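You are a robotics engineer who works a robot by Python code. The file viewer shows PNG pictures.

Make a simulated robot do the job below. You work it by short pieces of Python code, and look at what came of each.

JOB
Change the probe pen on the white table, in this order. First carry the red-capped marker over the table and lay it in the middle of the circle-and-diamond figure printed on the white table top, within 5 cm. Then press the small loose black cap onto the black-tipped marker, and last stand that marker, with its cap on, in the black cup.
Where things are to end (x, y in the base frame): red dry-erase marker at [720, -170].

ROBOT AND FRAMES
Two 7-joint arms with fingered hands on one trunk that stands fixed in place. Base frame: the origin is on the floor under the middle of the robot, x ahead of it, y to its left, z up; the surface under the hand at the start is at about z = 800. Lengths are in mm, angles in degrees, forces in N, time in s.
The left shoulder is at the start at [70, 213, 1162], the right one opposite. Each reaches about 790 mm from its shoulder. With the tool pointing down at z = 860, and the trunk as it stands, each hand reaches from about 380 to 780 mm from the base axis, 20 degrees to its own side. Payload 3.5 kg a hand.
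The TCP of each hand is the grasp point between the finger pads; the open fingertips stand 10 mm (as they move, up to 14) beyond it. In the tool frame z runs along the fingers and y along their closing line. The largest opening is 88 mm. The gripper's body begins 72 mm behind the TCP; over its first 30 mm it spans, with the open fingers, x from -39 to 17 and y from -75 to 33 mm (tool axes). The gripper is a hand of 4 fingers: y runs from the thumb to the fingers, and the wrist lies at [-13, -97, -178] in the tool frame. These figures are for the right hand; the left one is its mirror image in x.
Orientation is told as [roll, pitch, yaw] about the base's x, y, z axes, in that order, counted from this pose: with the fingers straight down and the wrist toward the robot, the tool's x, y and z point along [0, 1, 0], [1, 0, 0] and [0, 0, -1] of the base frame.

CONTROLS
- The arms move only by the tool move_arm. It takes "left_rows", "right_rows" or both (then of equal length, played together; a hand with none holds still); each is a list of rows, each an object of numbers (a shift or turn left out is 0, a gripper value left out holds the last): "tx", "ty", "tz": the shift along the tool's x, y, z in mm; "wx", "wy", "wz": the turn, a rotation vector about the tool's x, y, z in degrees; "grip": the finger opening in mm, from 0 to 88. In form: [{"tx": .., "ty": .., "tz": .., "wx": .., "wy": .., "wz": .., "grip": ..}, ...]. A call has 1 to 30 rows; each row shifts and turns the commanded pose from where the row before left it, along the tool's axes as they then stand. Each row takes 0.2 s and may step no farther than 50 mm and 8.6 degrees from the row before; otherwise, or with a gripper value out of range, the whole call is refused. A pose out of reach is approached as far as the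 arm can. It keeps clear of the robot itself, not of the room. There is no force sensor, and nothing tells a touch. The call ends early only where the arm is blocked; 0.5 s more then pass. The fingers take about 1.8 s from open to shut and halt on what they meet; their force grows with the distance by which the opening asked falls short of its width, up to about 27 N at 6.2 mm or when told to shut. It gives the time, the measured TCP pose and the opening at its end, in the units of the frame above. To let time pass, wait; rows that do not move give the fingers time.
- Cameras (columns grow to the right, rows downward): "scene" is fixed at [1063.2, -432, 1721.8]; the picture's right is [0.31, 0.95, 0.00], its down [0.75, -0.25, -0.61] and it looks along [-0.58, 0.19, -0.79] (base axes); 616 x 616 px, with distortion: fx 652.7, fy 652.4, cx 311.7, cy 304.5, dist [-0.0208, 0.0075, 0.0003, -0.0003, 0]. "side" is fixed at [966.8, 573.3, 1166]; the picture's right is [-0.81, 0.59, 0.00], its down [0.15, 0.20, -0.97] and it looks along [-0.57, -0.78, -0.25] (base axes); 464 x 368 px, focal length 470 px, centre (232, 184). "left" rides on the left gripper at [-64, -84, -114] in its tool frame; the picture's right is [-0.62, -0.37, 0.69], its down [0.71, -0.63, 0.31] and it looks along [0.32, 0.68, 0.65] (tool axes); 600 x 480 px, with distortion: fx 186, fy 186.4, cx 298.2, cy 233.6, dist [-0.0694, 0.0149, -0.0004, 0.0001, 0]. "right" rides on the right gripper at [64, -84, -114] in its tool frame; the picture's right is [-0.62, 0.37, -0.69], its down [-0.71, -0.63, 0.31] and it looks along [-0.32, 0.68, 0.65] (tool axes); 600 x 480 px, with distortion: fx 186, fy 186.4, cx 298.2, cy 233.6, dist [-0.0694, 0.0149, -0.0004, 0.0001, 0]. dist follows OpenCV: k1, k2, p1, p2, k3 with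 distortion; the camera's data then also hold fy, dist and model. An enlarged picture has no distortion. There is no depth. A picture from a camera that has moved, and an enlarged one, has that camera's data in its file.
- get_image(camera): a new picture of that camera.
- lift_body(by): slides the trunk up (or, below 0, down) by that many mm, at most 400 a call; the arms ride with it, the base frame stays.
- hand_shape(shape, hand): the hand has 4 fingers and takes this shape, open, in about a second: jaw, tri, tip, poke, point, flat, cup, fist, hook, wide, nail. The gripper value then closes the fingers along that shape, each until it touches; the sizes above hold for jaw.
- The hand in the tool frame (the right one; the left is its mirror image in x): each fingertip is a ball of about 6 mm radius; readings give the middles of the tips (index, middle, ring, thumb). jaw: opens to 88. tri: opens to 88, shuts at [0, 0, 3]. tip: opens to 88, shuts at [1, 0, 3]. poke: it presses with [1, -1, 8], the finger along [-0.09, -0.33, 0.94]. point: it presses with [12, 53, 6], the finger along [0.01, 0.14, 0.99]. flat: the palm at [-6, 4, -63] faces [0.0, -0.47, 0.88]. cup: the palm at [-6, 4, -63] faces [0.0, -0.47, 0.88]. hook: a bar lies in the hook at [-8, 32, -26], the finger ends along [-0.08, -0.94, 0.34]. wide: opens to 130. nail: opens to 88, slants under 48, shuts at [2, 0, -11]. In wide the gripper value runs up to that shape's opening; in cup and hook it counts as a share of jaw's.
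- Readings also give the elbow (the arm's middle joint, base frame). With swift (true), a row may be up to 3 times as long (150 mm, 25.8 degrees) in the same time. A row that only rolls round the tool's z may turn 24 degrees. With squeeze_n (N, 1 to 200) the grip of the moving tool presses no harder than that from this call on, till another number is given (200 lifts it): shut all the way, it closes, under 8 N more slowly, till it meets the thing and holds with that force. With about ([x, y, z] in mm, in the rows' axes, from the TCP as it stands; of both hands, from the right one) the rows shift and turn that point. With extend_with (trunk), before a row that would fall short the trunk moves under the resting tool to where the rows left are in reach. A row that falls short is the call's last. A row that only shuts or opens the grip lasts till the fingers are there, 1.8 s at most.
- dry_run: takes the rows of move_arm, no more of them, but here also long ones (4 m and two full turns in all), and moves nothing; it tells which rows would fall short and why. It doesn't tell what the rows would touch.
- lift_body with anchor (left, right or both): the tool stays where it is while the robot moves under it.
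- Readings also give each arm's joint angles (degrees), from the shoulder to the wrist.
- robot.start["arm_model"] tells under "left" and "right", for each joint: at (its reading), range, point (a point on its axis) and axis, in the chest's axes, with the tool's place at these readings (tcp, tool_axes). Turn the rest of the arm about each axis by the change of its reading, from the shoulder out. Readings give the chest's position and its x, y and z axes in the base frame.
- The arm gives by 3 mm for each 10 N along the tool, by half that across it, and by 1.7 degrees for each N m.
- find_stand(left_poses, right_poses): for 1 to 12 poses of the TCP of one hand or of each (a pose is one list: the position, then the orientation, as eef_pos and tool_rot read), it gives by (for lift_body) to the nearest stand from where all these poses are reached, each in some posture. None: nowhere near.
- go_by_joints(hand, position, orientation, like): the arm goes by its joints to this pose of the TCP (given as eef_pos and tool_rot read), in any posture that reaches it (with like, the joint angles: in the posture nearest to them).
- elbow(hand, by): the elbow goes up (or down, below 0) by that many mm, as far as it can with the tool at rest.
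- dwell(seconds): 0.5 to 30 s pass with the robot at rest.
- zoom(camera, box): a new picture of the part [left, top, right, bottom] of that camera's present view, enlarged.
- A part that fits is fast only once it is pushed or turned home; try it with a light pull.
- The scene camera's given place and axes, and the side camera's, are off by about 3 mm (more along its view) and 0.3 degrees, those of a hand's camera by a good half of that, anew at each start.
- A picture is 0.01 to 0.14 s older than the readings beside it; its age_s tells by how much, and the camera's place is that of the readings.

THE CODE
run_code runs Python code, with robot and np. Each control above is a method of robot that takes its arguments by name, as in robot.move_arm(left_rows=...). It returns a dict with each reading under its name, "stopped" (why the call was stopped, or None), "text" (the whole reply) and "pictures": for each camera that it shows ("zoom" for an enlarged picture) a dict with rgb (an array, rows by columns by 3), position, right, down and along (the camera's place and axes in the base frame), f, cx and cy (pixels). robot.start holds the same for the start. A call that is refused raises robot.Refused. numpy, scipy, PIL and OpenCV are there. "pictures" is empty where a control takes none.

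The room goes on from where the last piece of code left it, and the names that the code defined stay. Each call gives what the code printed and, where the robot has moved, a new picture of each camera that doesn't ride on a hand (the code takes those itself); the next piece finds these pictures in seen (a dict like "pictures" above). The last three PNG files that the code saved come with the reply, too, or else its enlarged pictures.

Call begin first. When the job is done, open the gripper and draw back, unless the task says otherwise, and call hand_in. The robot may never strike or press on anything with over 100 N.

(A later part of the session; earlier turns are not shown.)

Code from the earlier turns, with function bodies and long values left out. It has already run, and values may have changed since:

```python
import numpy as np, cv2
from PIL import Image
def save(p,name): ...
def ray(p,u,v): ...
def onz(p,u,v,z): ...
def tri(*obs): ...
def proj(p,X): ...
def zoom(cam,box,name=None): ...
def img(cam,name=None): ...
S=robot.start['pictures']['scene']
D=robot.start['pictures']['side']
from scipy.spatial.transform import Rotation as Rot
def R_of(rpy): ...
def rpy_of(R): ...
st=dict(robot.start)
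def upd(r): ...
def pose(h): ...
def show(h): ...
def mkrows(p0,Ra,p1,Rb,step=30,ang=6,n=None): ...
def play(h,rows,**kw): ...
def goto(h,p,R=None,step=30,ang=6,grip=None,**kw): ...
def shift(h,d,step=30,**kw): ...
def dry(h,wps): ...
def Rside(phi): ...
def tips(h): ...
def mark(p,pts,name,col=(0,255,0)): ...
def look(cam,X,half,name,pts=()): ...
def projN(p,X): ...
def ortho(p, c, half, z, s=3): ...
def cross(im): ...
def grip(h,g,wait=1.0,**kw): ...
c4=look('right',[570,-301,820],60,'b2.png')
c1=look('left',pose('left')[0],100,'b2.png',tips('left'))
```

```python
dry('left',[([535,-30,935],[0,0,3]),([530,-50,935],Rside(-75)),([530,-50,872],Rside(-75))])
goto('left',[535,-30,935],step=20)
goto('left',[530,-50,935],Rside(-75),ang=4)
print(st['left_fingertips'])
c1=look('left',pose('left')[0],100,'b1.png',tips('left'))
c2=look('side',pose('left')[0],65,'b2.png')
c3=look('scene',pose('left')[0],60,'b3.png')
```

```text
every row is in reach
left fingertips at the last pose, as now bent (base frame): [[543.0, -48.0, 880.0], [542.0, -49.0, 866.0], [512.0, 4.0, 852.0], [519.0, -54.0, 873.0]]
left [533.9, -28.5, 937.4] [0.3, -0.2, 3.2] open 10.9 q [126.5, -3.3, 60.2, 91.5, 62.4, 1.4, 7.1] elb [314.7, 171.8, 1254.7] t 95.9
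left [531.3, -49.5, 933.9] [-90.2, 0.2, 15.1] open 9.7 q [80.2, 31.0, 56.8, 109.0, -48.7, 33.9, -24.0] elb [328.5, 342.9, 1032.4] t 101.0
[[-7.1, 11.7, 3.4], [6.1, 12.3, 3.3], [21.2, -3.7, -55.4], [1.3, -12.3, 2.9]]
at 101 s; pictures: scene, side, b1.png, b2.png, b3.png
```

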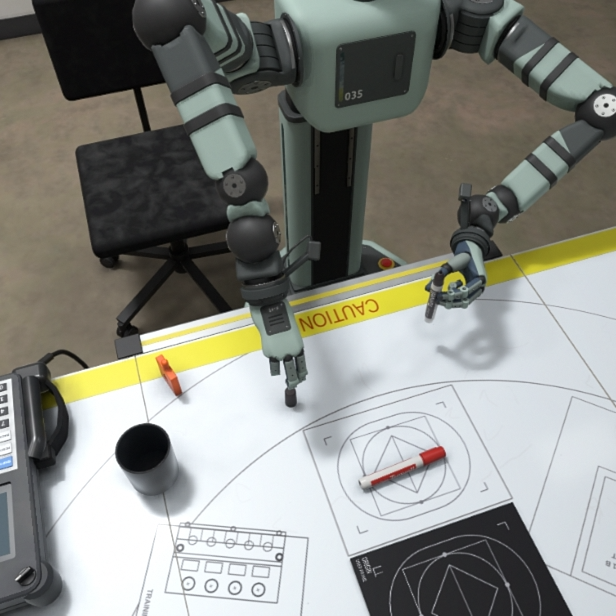

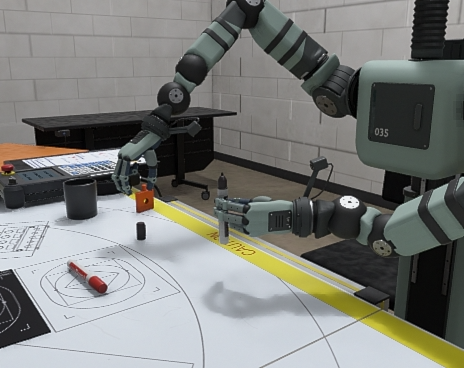

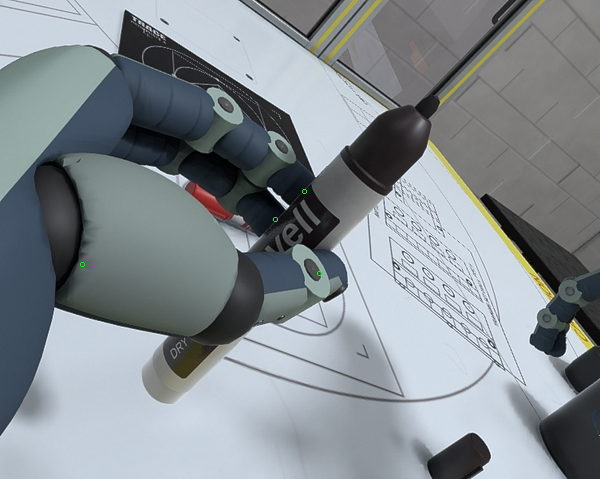

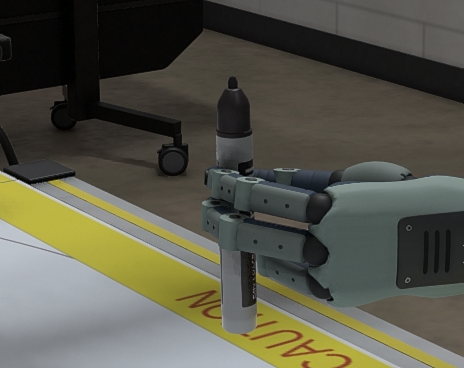

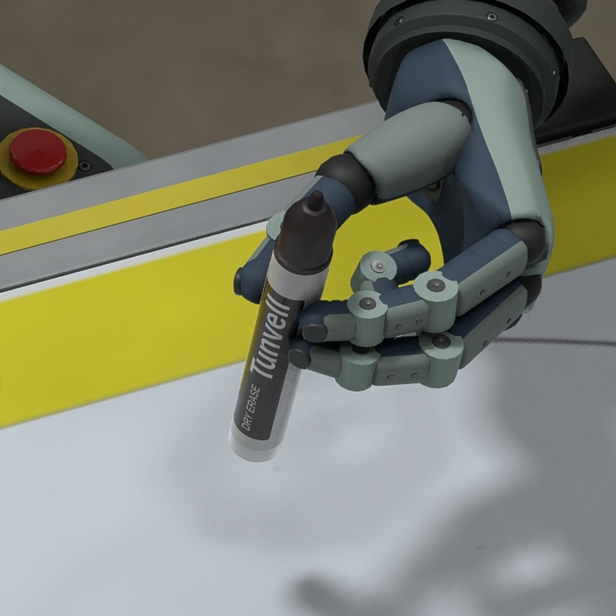

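```python
tipX,e=tri((c2,233,77),(c3,316,195));print(tipX,e)
tailX,e=tri((c2,239,327),(c3,254,441));print(tailX,e)
d=tipX-tailX;print(d,np.linalg.norm(d),np.degrees(np.arctan2(d[:2],d[2])))
t2,e=tri((c2,233,77),(c3,316,195),(c1,435,97));print(t2,e)
t3,e=tri((c2,239,327),(c3,254,441),(c1,163,384));print(t3,e)
d=t2-t3;print(d,np.linalg.norm(d),np.degrees(np.arctan2(d[:2],d[2])))
```

```text
[528.5 -53.9 984.7] [0.5, 0.5]
[526.  -52.9 859.7] [0.1, 0.1]
[  2.5  -1.  125. ] 125.02899663678022 [ 1.14576284 -0.45835646]
[530.4 -52.2 986.1] [1.1, 2.6, 2.5]
[527.8 -52.2 861.4] [1.5, 1.6, 1.9]
[  2.6   0.  124.7] 124.72710210695995 [1.19444624 0.        ]
at 101 s; pictures: none, as the robot has not moved
```

```python
print('cap top',onz(c4,347,216,836.5),'base',onz(c4,277,238,800.5),'clip',onz(c4,307,256,830),onz(c4,254,268,803))
goto('right',[570,-301,885],[0,0,60],step=20,ang=5)
c5=look('right',[570,-301,825],70,'b1.png',tips('right'))
Image.fromarray(np.hstack([cross(ortho(c4,[570,-301],40,836.5,6)),cross(ortho(c5,[570,-301],40,836.5,6))])).save('o.png')
```

```text
cap top [ 571.28646369 -301.43488677  836.5       ] base [ 571.02014444 -301.97938747  800.5       ] clip [ 561.21819844 -301.44188427  830.        ] [ 561.11173544 -301.22055596  803.        ]
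right [570.1, -300.1, 882.8] [0.4, 0.1, 59.6] open 36.5 q [127.6, 34.0, 4.6, 77.7, -17.6, -41.7, -73.3] elb [282.8, -374.8, 1222.1] t 104.4
at 104 s; pictures: scene, side, b1.png, o.png
```

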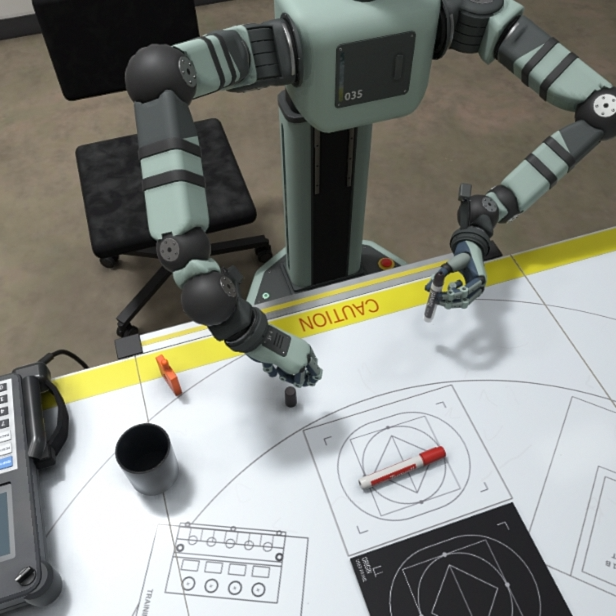

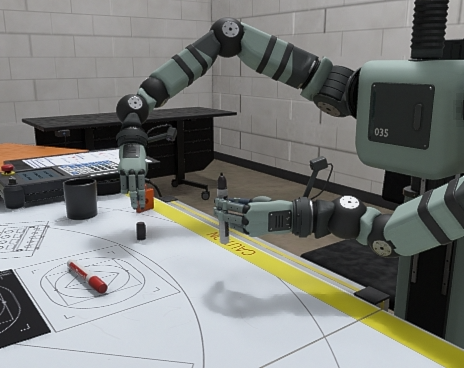

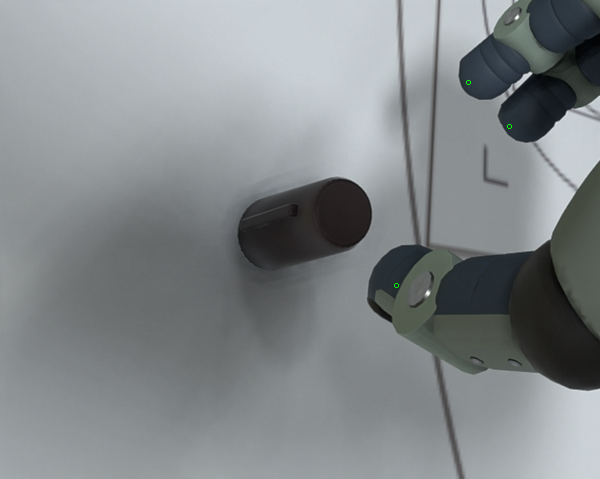

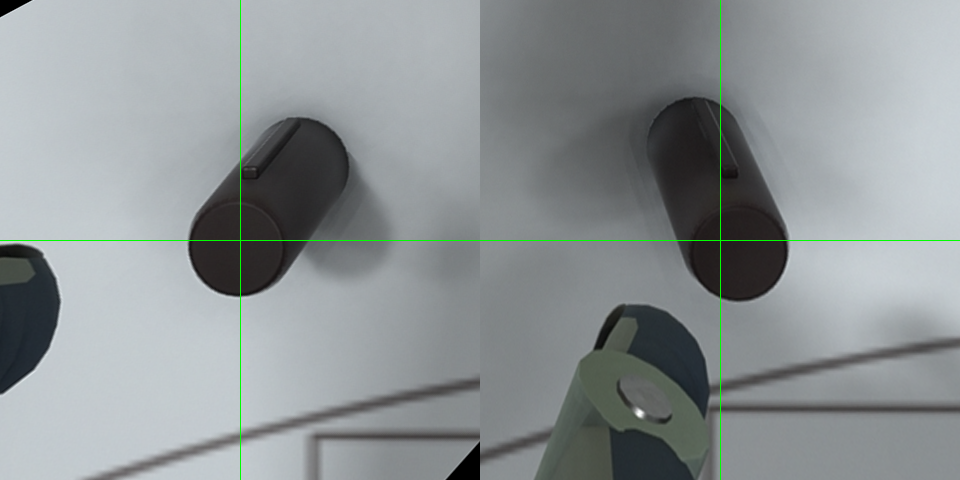

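```python
goto('right',[571,-299.5,855],[0,0,60],step=10)
goto('right',[571,-299.5,827],[0,0,60],step=6)
c5=look('right',[571,-300,825],60,'b1.png',tips('right'))
c2=look('side',[571,-300,825],39,'b2.png')
c3=look('scene',[571,-300,825],51,'b3.png')
p,R=pose('right');print(st['right_fingertips'])
```

```text
right [571.1, -299.3, 854.3] [-0.2, -0.1, 60.2] open 36.5 q [123.4, 34.0, 5.1, 77.0, -19.0, -38.8, -75.0] elb [291.6, -377.6, 1204.2] t 105.5
right [570.5, -299.6, 827.7] [-0.2, -0.1, 60.2] open 36.5 q [119.1, 34.2, 5.8, 75.5, -20.2, -36.8, -76.0] elb [298.4, -376.3, 1190.4] t 106.8
[[7.8, 24.4, 4.8], [-6.0, 23.3, 3.2], [-20.9, -6.2, -46.1], [0.8, -24.0, 1.6]]
at 107 s; pictures: scene, side, b1.png, b2.png, b3.png
```

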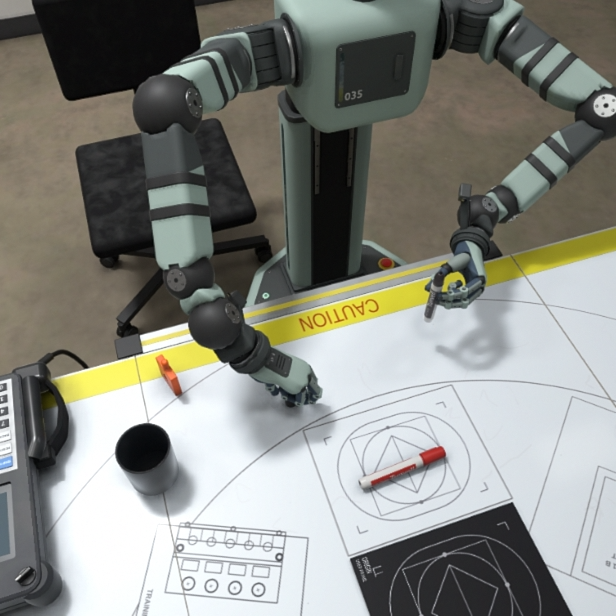

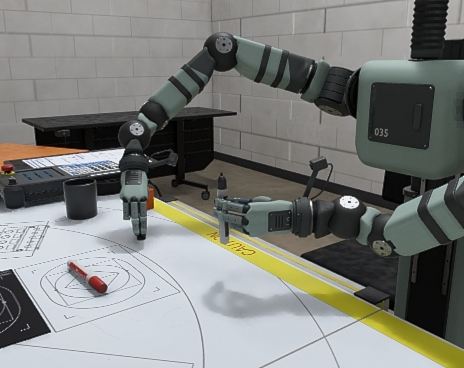

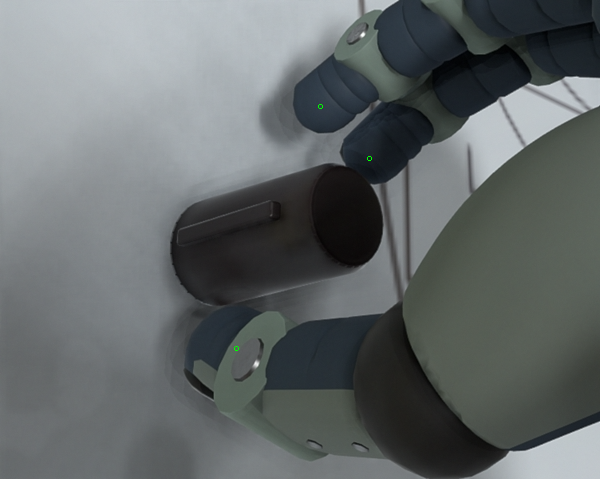

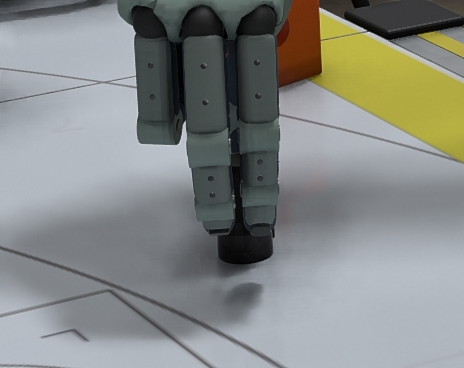

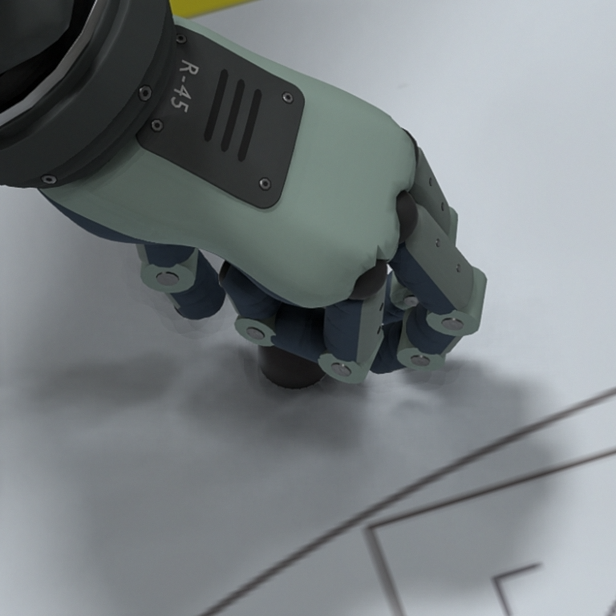

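```python
X=onz(c5,347,214,836.5);print(X,R.T@(X-p))
grip('right',24,wait=0.7,squeeze_n=5)
grip('right',0,squeeze_n=5,wait=2.5)
c5=look('right',[571,-300,825],60,'b1.png',tips('right'))
c2=look('side',[571,-300,825],39,'b2.png')
c3=look('left',[571,-300,825],50,'b3.png')
```

```text
[ 570.363939   -298.85283523  836.5       ] [ 0.45867334  0.59610301 -8.80062769]
right [570.3, -299.3, 827.8] [-0.2, -0.1, 60.2] open 26.6 q [119.1, 34.1, 5.8, 75.5, -20.2, -36.8, -76.0] elb [298.4, -376.3, 1190.4] t 108.8
[[6.4, 18.3, 2.5], [-6.3, 18.2, 2.8], [-20.8, -6.1, -46.3], [0.6, -18.5, 2.0]]
right [570.6, -299.6, 828.0] [-0.2, -0.1, 60.2] open 13.2 q [119.0, 34.1, 5.8, 75.4, -20.2, -36.9, -76.0] elb [298.4, -376.3, 1190.4] t 112.6
[[7.7, 9.7, 3.3], [-7.5, 11.2, 3.1], [-21.0, -4.2, -54.1], [0.1, -15.6, 2.3]]
at 113 s; pictures: scene, side, b1.png, b2.png, b3.png
```

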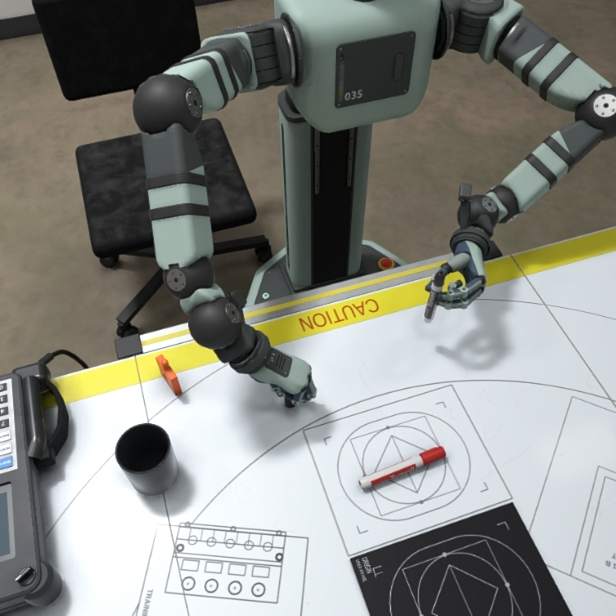

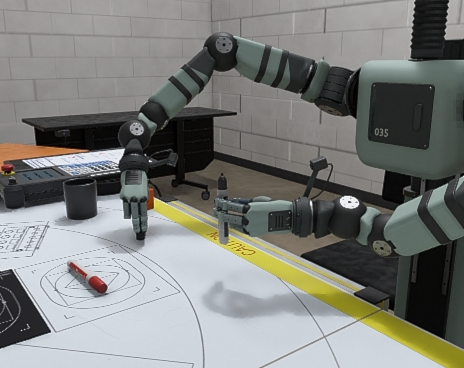

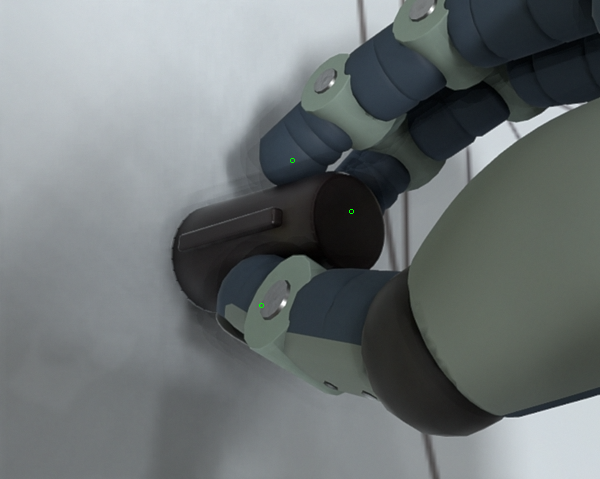

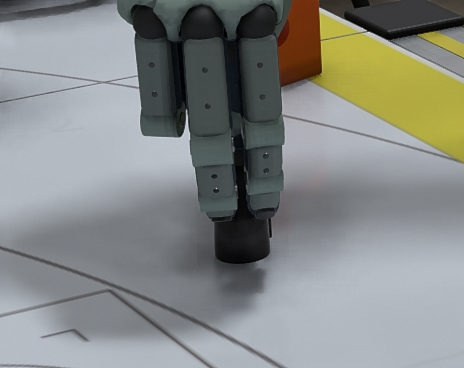

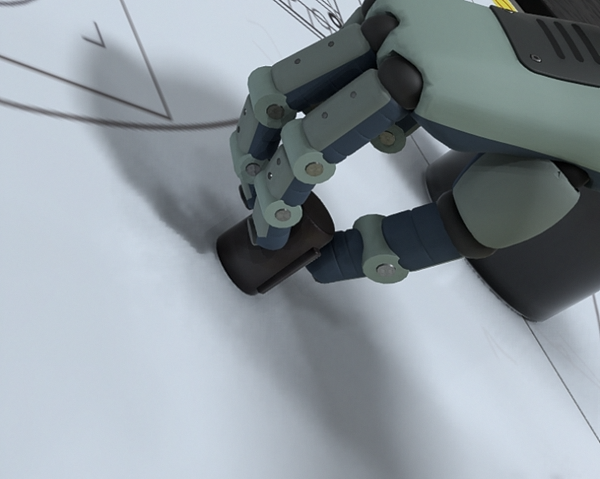

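```python
grip('right',0,squeeze_n=12,wait=1)
shift('right',[0,0,24],step=8)
goto('right',[560,-240,980],[0,0,60],step=20)
print(st['right_fingertips']);show('left')
c5=look('right',pose('right')[0],60,'b1.png',tips('right'))
c2=look('side',pose('right')[0],39,'b2.png')
c3=look('left',pose('right')[0],50,'b3.png')
```

```text
right [570.6, -299.6, 828.0] [-0.2, -0.1, 60.2] open 11.9 q [119.0, 34.1, 5.8, 75.4, -20.2, -36.9, -76.0] elb [298.4, -376.3, 1190.4] t 114.3
[[6.7, 8.6, 2.2], [-7.8, 11.3, 3.2], [-22.1, -2.8, -55.1], [0.0, -13.8, 2.1]]
right [570.4, -300.5, 851.9] [-0.2, -0.1, 60.2] open 12.3 q [122.9, 34.0, 4.9, 76.5, -19.6, -38.7, -74.9] elb [291.4, -375.8, 1202.4] t 115.2
right [560.9, -239.7, 978.6] [0.1, -0.1, 59.8] open 12.6 q [142.3, 28.5, 7.3, 86.2, -11.9, -43.5, -65.6] elb [249.8, -350.9, 1281.6] t 117.2
[[6.7, 8.6, 2.2], [-6.6, 10.8, 3.2], [-22.1, -2.8, -55.1], [-0.9, -12.7, 1.9]]
left [531.1, -49.5, 933.7] [-90.3, 0.3, 15.1] open 10.6 q [80.6, 31.1, 56.9, 109.4, -48.3, 34.2, -23.8] elb [327.6, 346.6, 1031.3] t 117.2
at 117 s; pictures: scene, side, b1.png, b2.png, b3.png
```

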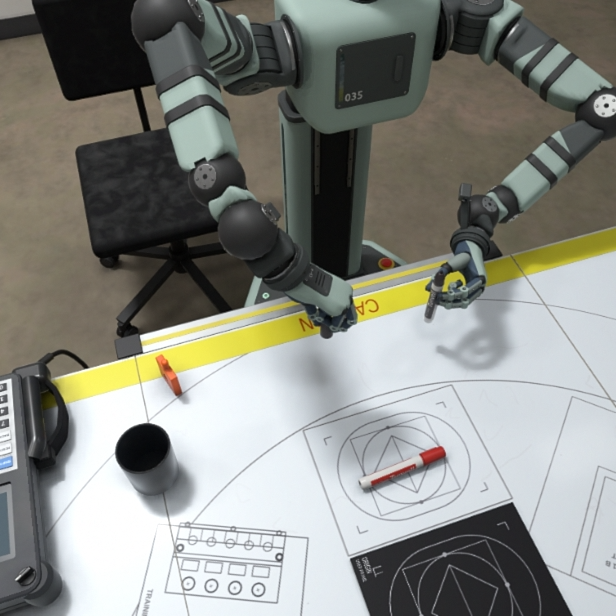

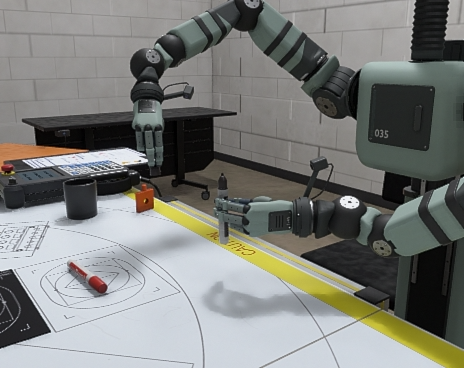

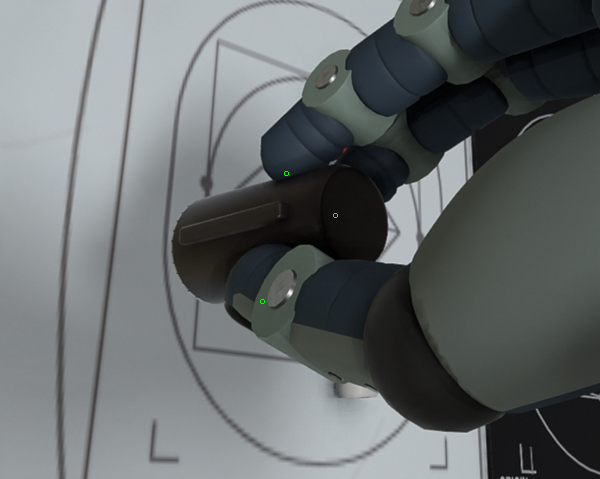

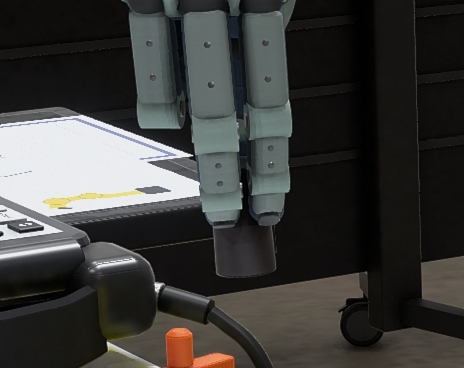

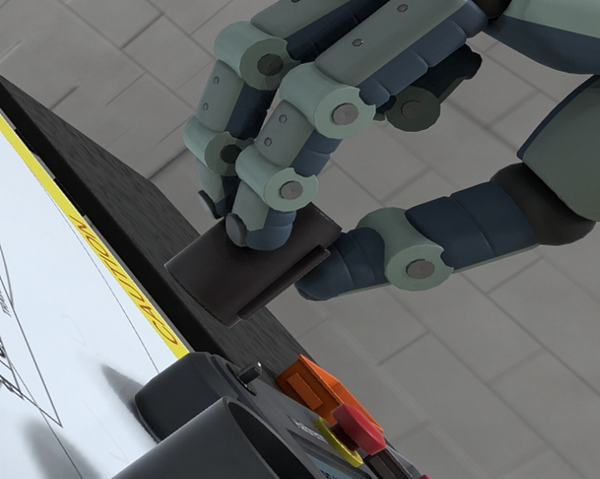

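```python
print('block',tri((S,487,249),(D,372,293)))
p,R=pose('left')
Rl=Rot.from_euler('y',-1.2,degrees=True).as_matrix()@R
goto('left',[531,-50,883],Rl,step=10)
c2=look('side',pose('left')[0],65,'b1.png')
c3=look('scene',pose('left')[0],55,'b2.png')
c1=look('side',[400,100,850],90,'b3.png')
```

```text
block (array([373.6, 147.4, 800.9]), [0.1, 0.1])
left [530.5, -50.3, 881.5] [-90.5, -1.2, 14.8] open 8.6 q [73.4, 27.3, 54.2, 100.7, -55.3, 28.8, -26.8] elb [327.8, 327.3, 994.3] t 118.7
at 119 s; pictures: scene, side, b1.png, b2.png, b3.png
```

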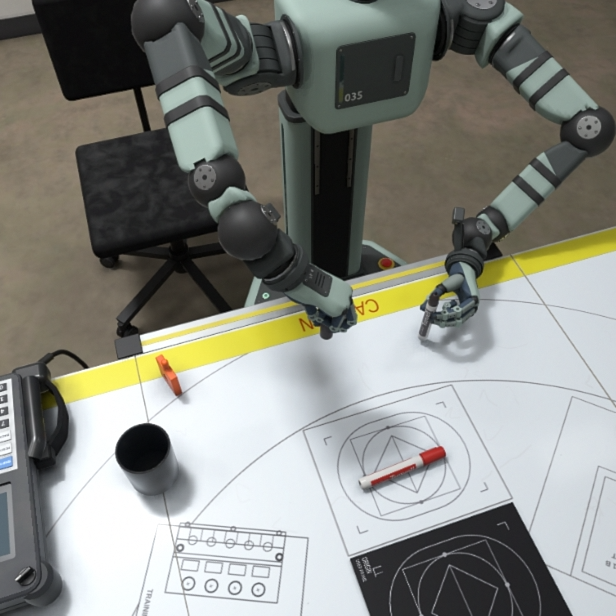

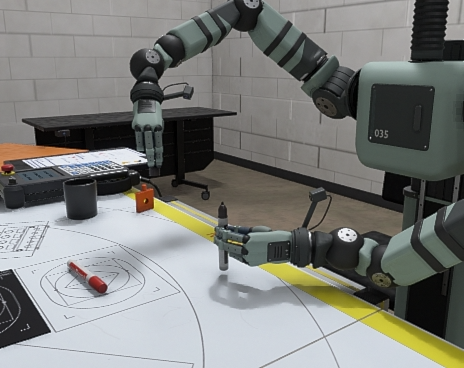

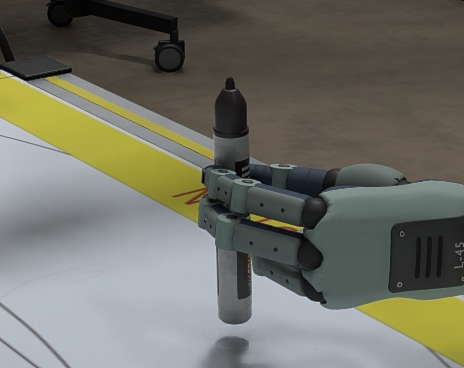

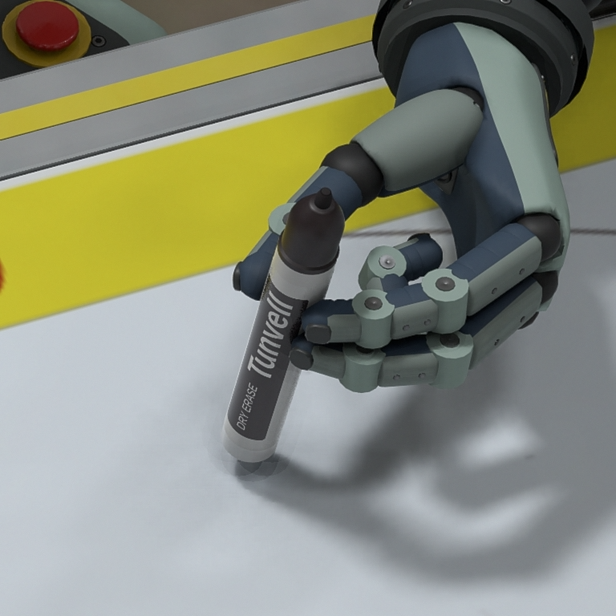

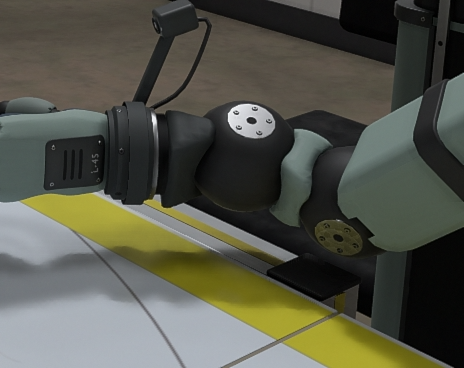

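```python
def lean(a,b):
    d=a-b;print('d',d.round(1),'len',round(float(np.linalg.norm(d)),1),'lean x,y',np.degrees(np.arctan2(d[:2],d[2])).round(1));return d/np.linalg.norm(d)
tipX,e=tri((c2,230,78),(c3,325,192));print(tipX,e)
tailX,e=tri((c2,234.5,317),(c3,248,441));print(tailX,e)
lean(tipX,tailX)
print(st['left_fingertips'])
c1=look('left',pose('left')[0],100,'b1.png',tips('left'))
c4=look('right',pose('left')[0],100,'b2.png')
```

```text
[528.9 -53.2 934. ] [0.4, 0.4]
[524.8 -56.1 808.6] [0.4, 0.4]
d [  4.1   2.9 125.4] len 125.5 lean x,y [1.9 1.3]
[[-7.5, 12.4, 3.0], [6.3, 11.6, 3.3], [21.2, -3.7, -55.4], [-0.2, -13.3, 2.8]]
at 119 s; pictures: b1.png, b2.png
```

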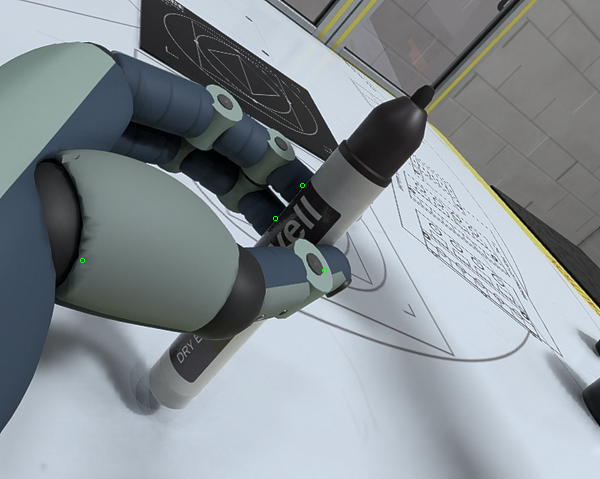

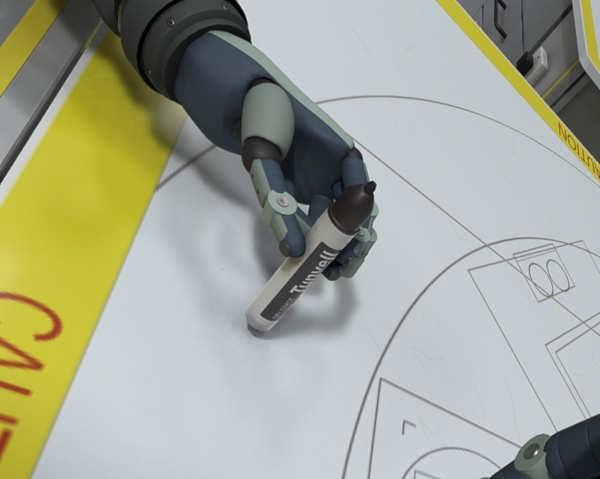

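```python
def turn(h,rotvec_deg_base,d=(0,0,0),step=5,ang=2):
    p,R=pose(h);Rb=Rot.from_rotvec(np.radians(rotvec_deg_base)).as_matrix()@R
    r=play(h,mkrows(p,R,p+np.array(d,float),Rb,step,ang));show(h);return r
turn('left',[1.3,-1.9,0],[0,0,-6])
shift('left',[0,0,-6],step=2)
upd(robot.dwell(seconds=1));show('left')
c2=look('side',pose('left')[0],65,'b1.png')
c3=look('scene',pose('left')[0],55,'b2.png')
c4=look('left',[528,-54,802],45,'b3.png')
```

```text
STOPPED stopped in row 2 (left hand): the arm was blocked; the commanded pose is now the measured one
time: 119.7
left_eef_pos: [531.3, -50.8, 886.7]
left_tool_rot: [-90.4, -3.7, 15.1]
left_opening: 8.6
left_shape: tri
left_fingertips: [[-7.5, 12.4, 3.0], [6.3, 11.6, 3.3], [21.2, -3.7, -55.4], [-0.2, -13.3, 2.8]]
left_joint angles: [73.3, 26.7, 54.2, 99.0, -56.2, 28.0, -28.0]
left_elbow: [326.7, 325.1, 998.7]
right_eef_pos: [558.0, -239.7, 979.7]
right_tool_rot: [0.0, -0.2, 59.8]
right_opening: 11.3
right_shape: tri
right_fingertips: [[7.6, 9.4, 2.9], [-6.6, 10.8, 3.2], [-22.1, -2.8, -55.1], [0.5, -12.9, 2.0]]
right_joint angles: [141.5, 28.5, 7.5, 85.4, -12.1, -43.8, -65.6]
right_elbow: [254.8, -350.8, 1276.5]
left joints allow a turn about the tool's z of: [80.0, -270.0]
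trunk travel left (down, up): [-655.0, 185.0]
chest position: [-1.7, 0.3, 1090.1]
chest axes: [[1.0, 0.0003, 0.0014], [-0.0003, 1.0, 0.0006], [-0.0014, -0.0006, 1.0]]
stopped in row 2 (left hand): the arm was blocked; the commanded pose is now the measured one
left [531.3, -50.8, 886.7] [-90.4, -3.7, 15.1] open 8.6 q [73.3, 26.7, 54.2, 99.0, -56.2, 28.0, -28.0] elb [326.7, 325.1, 998.7] t 119.7
STOPPED stopped in row 3 (left hand): the arm was blocked; the commanded pose is now the measured one
time: 121.7
left_eef_pos: [535.0, -51.1, 899.5]
left_tool_rot: [-90.8, -4.4, 15.3]
left_opening: 8.3
left_shape: tri
left_fingertips: [[-7.9, 12.4, 3.2], [6.3, 11.6, 3.3], [21.2, -3.7, -55.4], [-0.2, -13.3, 2.8]]
left_joint angles: [74.9, 27.3, 54.3, 101.1, -56.7, 29.0, -29.2]
left_elbow: [329.4, 325.1, 1002.5]
right_eef_pos: [558.7, -238.4, 979.3]
right_tool_rot: [0.0, -0.1, 59.9]
right_opening: 11.3
right_shape: tri
right_fingertips: [[7.6, 9.4, 2.9], [-6.6, 10.8, 3.2], [-22.1, -2.8, -55.1], [0.5, -12.9, 2.0]]
right_joint angles: [142.5, 28.5, 7.3, 86.4, -12.0, -43.4, -65.6]
right_elbow: [251.6, -351.0, 1282.3]
left joints allow a turn about the tool's z of: [80.0, -270.0]
trunk travel left (down, up): [-654.0, 186.0]
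chest position: [3.0, 0.2, 1090.9]
chest axes: [[1.0, -0.0004, -0.0026], [0.0004, 1.0, 0.0006], [0.0026, -0.0006, 1.0]]
stopped in row 3 (left hand): the arm was blocked; the commanded pose is now the measured one
left [535.0, -51.1, 899.5] [-90.8, -4.4, 15.3] open 8.3 q [74.9, 27.3, 54.3, 101.1, -56.7, 29.0, -29.2] elb [329.4, 325.1, 1002.5] t 121.7
left [535.1, -49.0, 900.6] [-90.8, -4.3, 15.3] open 8.3 q [75.0, 27.4, 54.2, 101.2, -56.6, 28.8, -29.1] elb [333.0, 326.1, 1002.0] t 122.7
at 123 s; pictures: scene, side, b1.png, b2.png, b3.png
```

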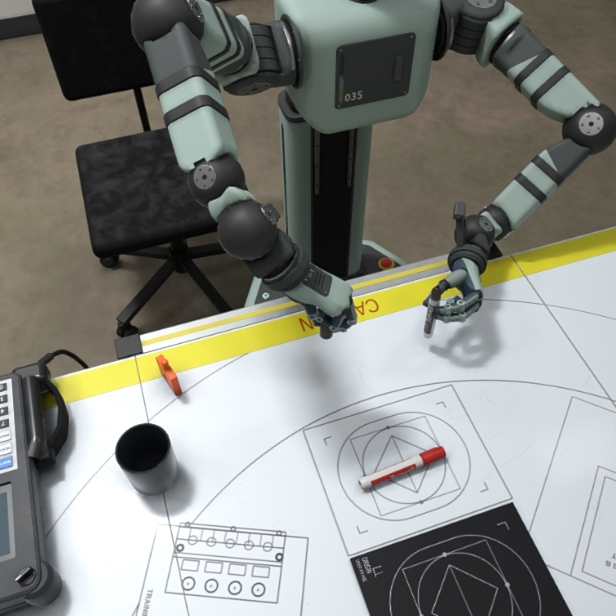

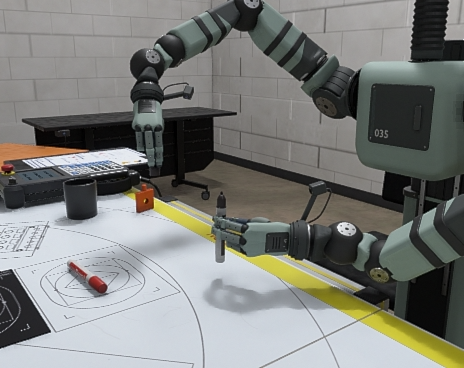

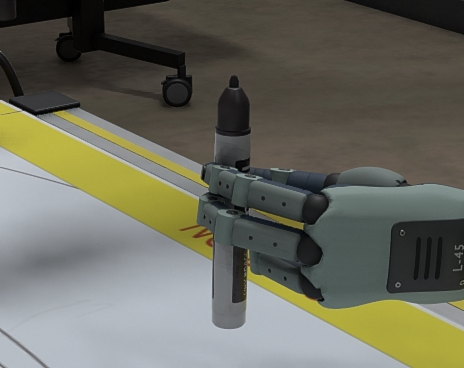

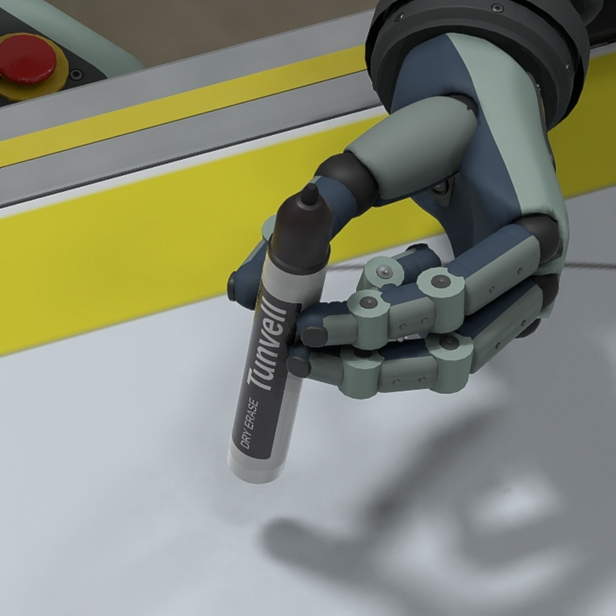

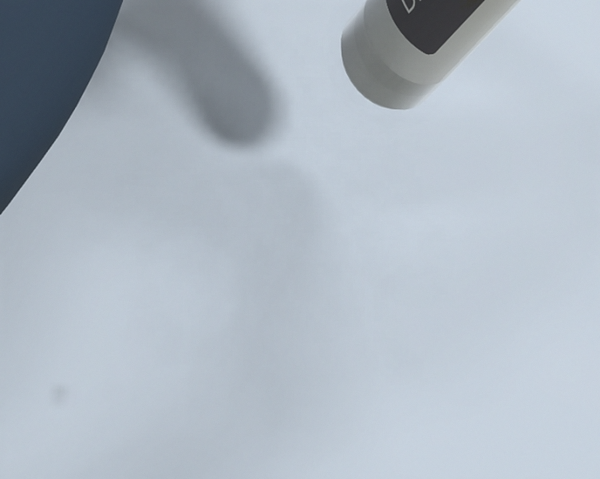

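```python
AM=robot.start['arm_model']
def fk(h,q,chest=None):
    m=AM[h];T=np.eye(4);pts=[];axs=[]
    for i in range(7):
        pt=np.array(m['point'][i]);ax=np.array(m['axis'][i])
        pts.append(T[:3,:3]@pt+T[:3,3]);axs.append(T[:3,:3]@ax)
        Rr=Rot.from_rotvec(np.radians(q[i]-m['at'][i])*ax/np.linalg.norm(ax)).as_matrix()
        A=np.eye(4);A[:3,:3]=Rr;A[:3,3]=pt-Rr@pt;T=T@A
    pts.append(T[:3,:3]@np.array(m['tcp'])+T[:3,3])
    C=np.array(st['chest axes']).T;c=np.array(st['chest position'] if chest is None else chest)
    return np.array([c+C@p for p in pts]),C@T[:3,:3]@np.array(m['tool_axes']).T
for q in ([73.4,27.3,54.2,100.7,-55.3,28.8,-26.8],[73.3,26.7,54.2,99.0,-56.2,28.0,-28.0],st['left_joint angles']):
    P,Rt=fk('left',q);print(P[3:].round(0).tolist(),rpy_of(Rt).round(1))
c1=look('side',[380,120,850],90,'b1.png',list(P[3:]))
c3=look('scene',[380,120,850],70,'b2.png',list(P[3:]))
```

```text
[[327.0, 328.0, 997.0], [358.0, 161.0, 851.0], [388.0, 97.0, 868.0], [432.0, 63.0, 869.0], [527.0, -50.0, 884.0]] [-90.5  -1.4  14.9]
[[328.0, 325.0, 996.0], [363.0, 160.0, 849.0], [394.0, 97.0, 866.0], [437.0, 63.0, 869.0], [533.0, -50.0, 886.0]] [-90.4  -3.5  15.1]
[[329.0, 328.0, 1004.0], [363.0, 161.0, 860.0], [393.0, 98.0, 879.0], [436.0, 64.0, 882.0], [532.0, -49.0, 902.0]] [-90.9  -4.5  15.2]
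at 123 s; pictures: b1.png, b2.png
```

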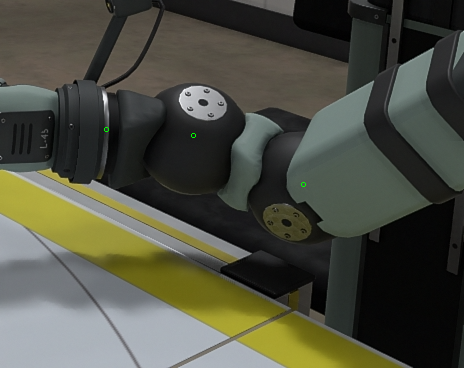

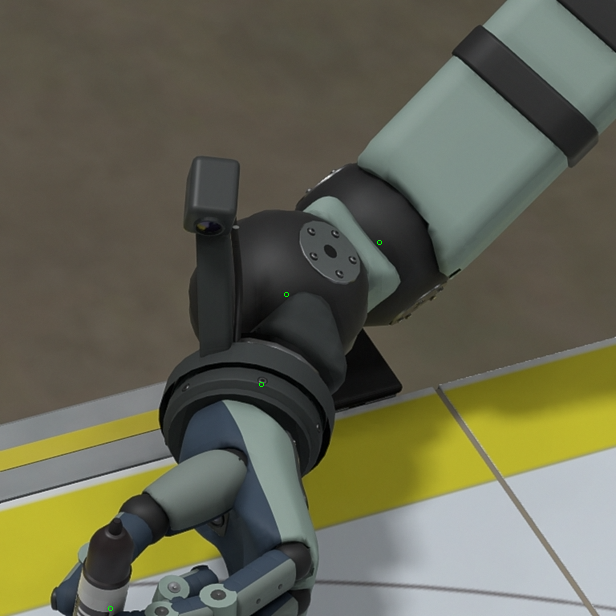

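```python
p,R=pose('left')
Rn=Rot.from_euler('z',5,degrees=True).as_matrix()@R
dry('left',[(p+[0,0,20],R),([470,-25,920],Rn),([470,-25,870],Rn)])
shift('left',[0,0,20],step=10)
goto('left',[470,-25,915],Rn,step=10,ang=2)
P,Rt=fk('left',st['left_joint angles']);print(P[3:].round(0).tolist())
c2=look('side',pose('left')[0],65,'b1.png')
c3=look('scene',pose('left')[0],55,'b2.png')
c1=look('left',pose('left')[0],100,'b3.png',tips('left'));print(st['left_fingertips'])
```

```text
every row is in reach
left fingertips at the last pose, as now bent (base frame): [[482.0, -25.0, 878.0], [482.0, -25.0, 863.0], [449.0, 25.0, 847.0], [459.0, -33.0, 868.0]]
left [535.2, -50.1, 919.6] [-90.8, -4.3, 15.3] open 8.2 q [77.8, 28.5, 54.8, 104.6, -55.1, 31.0, -29.0] elb [330.6, 331.4, 1019.3] t 123.4
left [471.3, -25.1, 915.1] [-90.8, -4.4, 20.4] open 8.2 q [68.9, 31.7, 53.8, 119.5, -73.2, 33.7, -54.2] elb [310.3, 347.8, 979.4] t 125.7
[[309.0, 347.0, 979.0], [280.0, 161.0, 859.0], [315.0, 108.0, 893.0], [361.0, 79.0, 897.0], [466.0, -25.0, 916.0]]
[[-7.9, 12.4, 3.2], [6.3, 11.6, 3.3], [21.2, -3.7, -55.4], [-0.2, -13.3, 2.8]]
at 126 s; pictures: scene, side, b1.png, b2.png, b3.png
```

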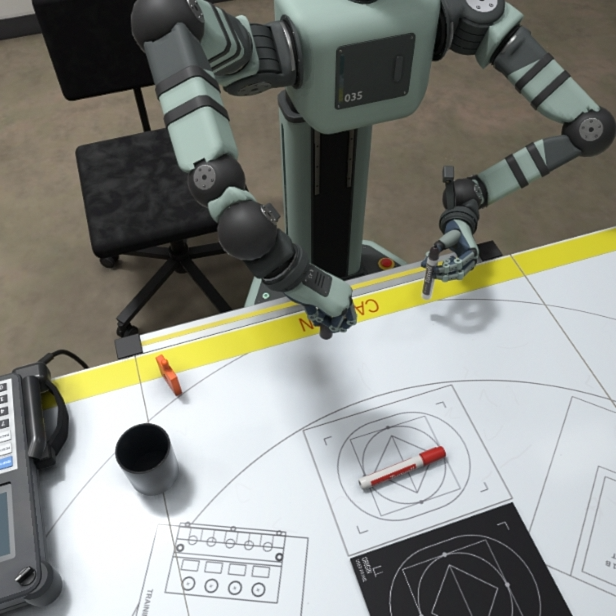

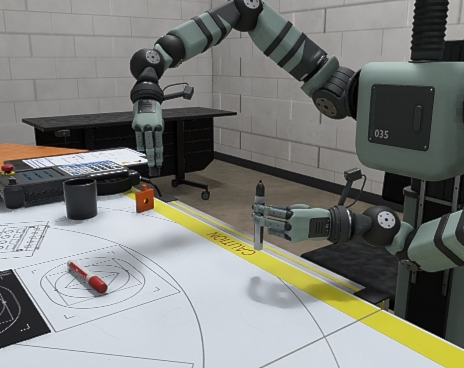

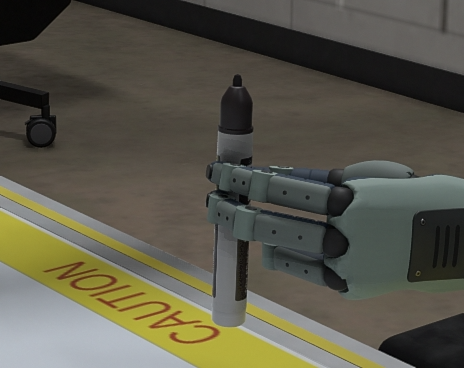

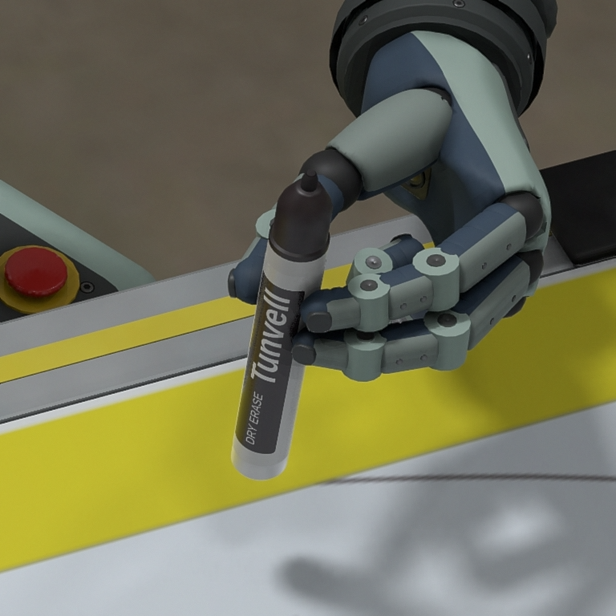

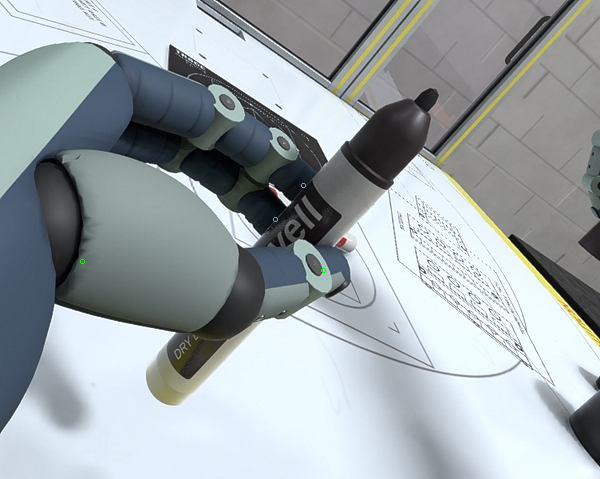

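```python
tipX,e=tri((c2,237.5,75),(c3,310,177));print(tipX,e)
tailX,e=tri((c2,229,321),(c3,258,459));print(tailX,e)
a=lean(tipX,tailX)
print('block corners',onz(S,473,245,803),onz(S,492,241,803),onz(S,500,256,803),onz(S,480,260,803))
```

```text
[465.3 -30.  967.1] [0.8, 0.8]
[468.9 -28.6 842. ] [0.2, 0.2]
d [ -3.6  -1.4 125.1] len 125.2 lean x,y [-1.6 -0.6]
block corners [357.62575585 125.42270035 803.        ] [359.67948518 164.89863075 803.        ] [398.84586727 161.02895581 803.        ] [396.03431058 120.51741726 803.        ]
at 126 s; pictures: none, as the robot has not moved
```

```python
turn('left',[-0.6,1.6,0],[3,0,-10],step=5)
r=shift('left',[0,0,-27],step=5)
P,Rt=fk('left',st['left_joint angles']);print(P[3:].round(0).tolist())
c2=look('side',pose('left')[0],65,'b1.png')
c3=look('scene',pose('left')[0],55,'b2.png')
c1=look('side',[350,100,840],80,'b3.png')
```

```text
left [473.6, -24.0, 904.4] [-90.9, -2.6, 20.5] open 8.2 q [65.6, 32.8, 57.2, 118.1, -69.6, 32.7, -52.2] elb [302.4, 351.3, 967.5] t 126.8
left [474.2, -23.9, 876.1] [-90.9, -2.6, 20.5] open 8.2 q [62.7, 31.3, 56.0, 113.1, -70.7, 29.7, -50.4] elb [296.5, 344.9, 954.4] t 128.3
[[298.0, 346.0, 954.0], [279.0, 162.0, 828.0], [319.0, 109.0, 858.0], [365.0, 80.0, 860.0], [471.0, -24.0, 878.0]]
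at 128 s; pictures: scene, side, b1.png, b2.png, b3.png
```

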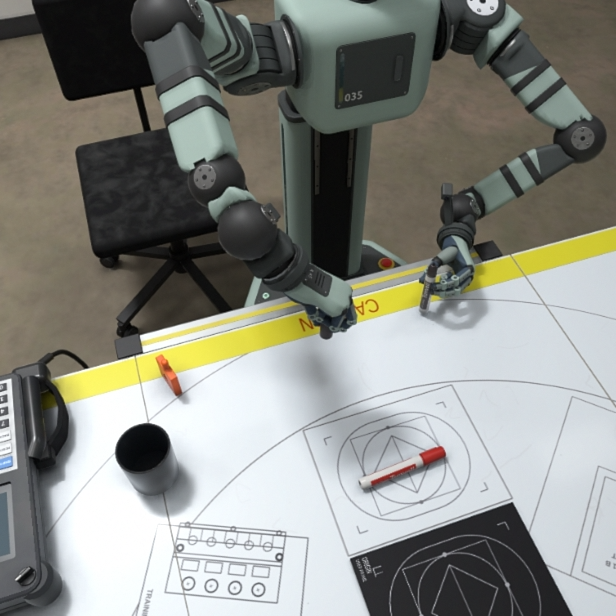

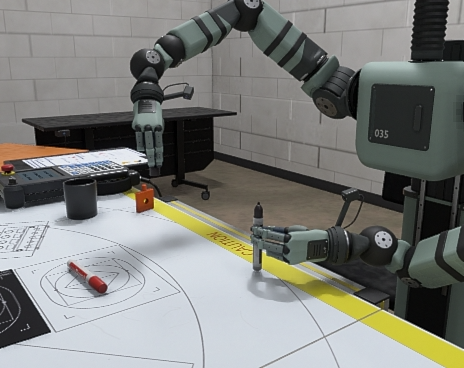

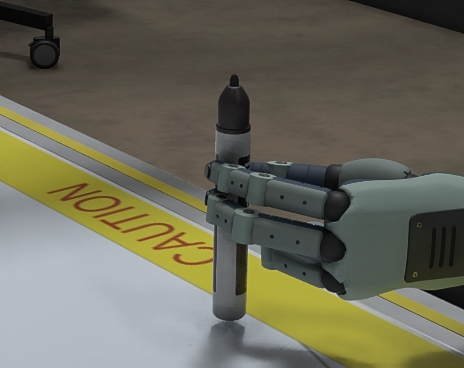

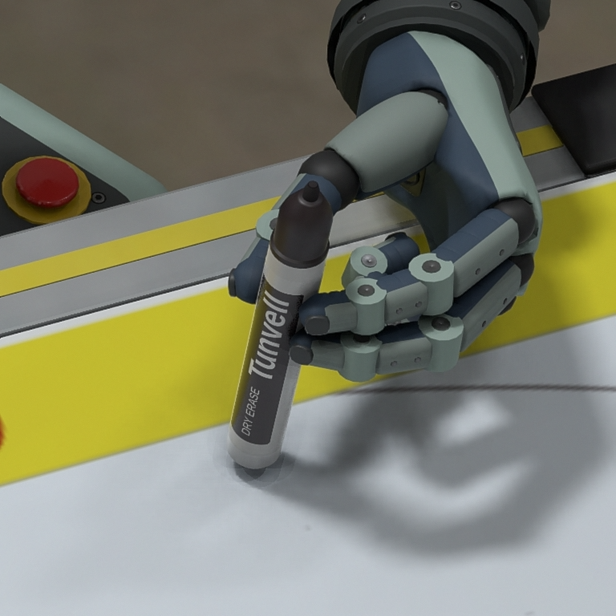

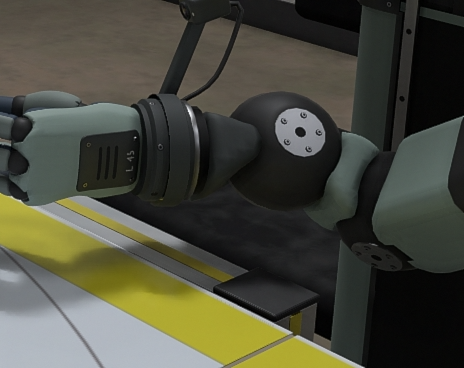

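```python
tipX,e=tri((c2,234.5,74),(c3,313,186));print(tipX,e)
tailX,e=tri((c2,229,314),(c3,254,448));print(tailX,e)
a=lean(tipX,tailX)
shift('left',[0,0,-7],step=1.5)
upd(robot.dwell(seconds=0.5))
c2=look('side',pose('left')[0],65,'b1.png')
c3=look('scene',pose('left')[0],55,'b2.png')
c4=look('left',[472,-27,805],50,'b3.png')
```

```text
[469.8 -28.6 929.4] [0.7, 0.7]
[470.4 -28.8 803.7] [0.2, 0.2]
d [ -0.6   0.2 125.7] len 125.7 lean x,y [-0.3  0.1]
left [473.4, -24.5, 871.5] [-90.9, -2.6, 20.5] open 8.2 q [62.1, 31.0, 55.7, 111.9, -71.0, 29.0, -50.0] elb [297.7, 345.2, 952.7] t 129.6
at 130 s; pictures: scene, side, b1.png, b2.png, b3.png
```

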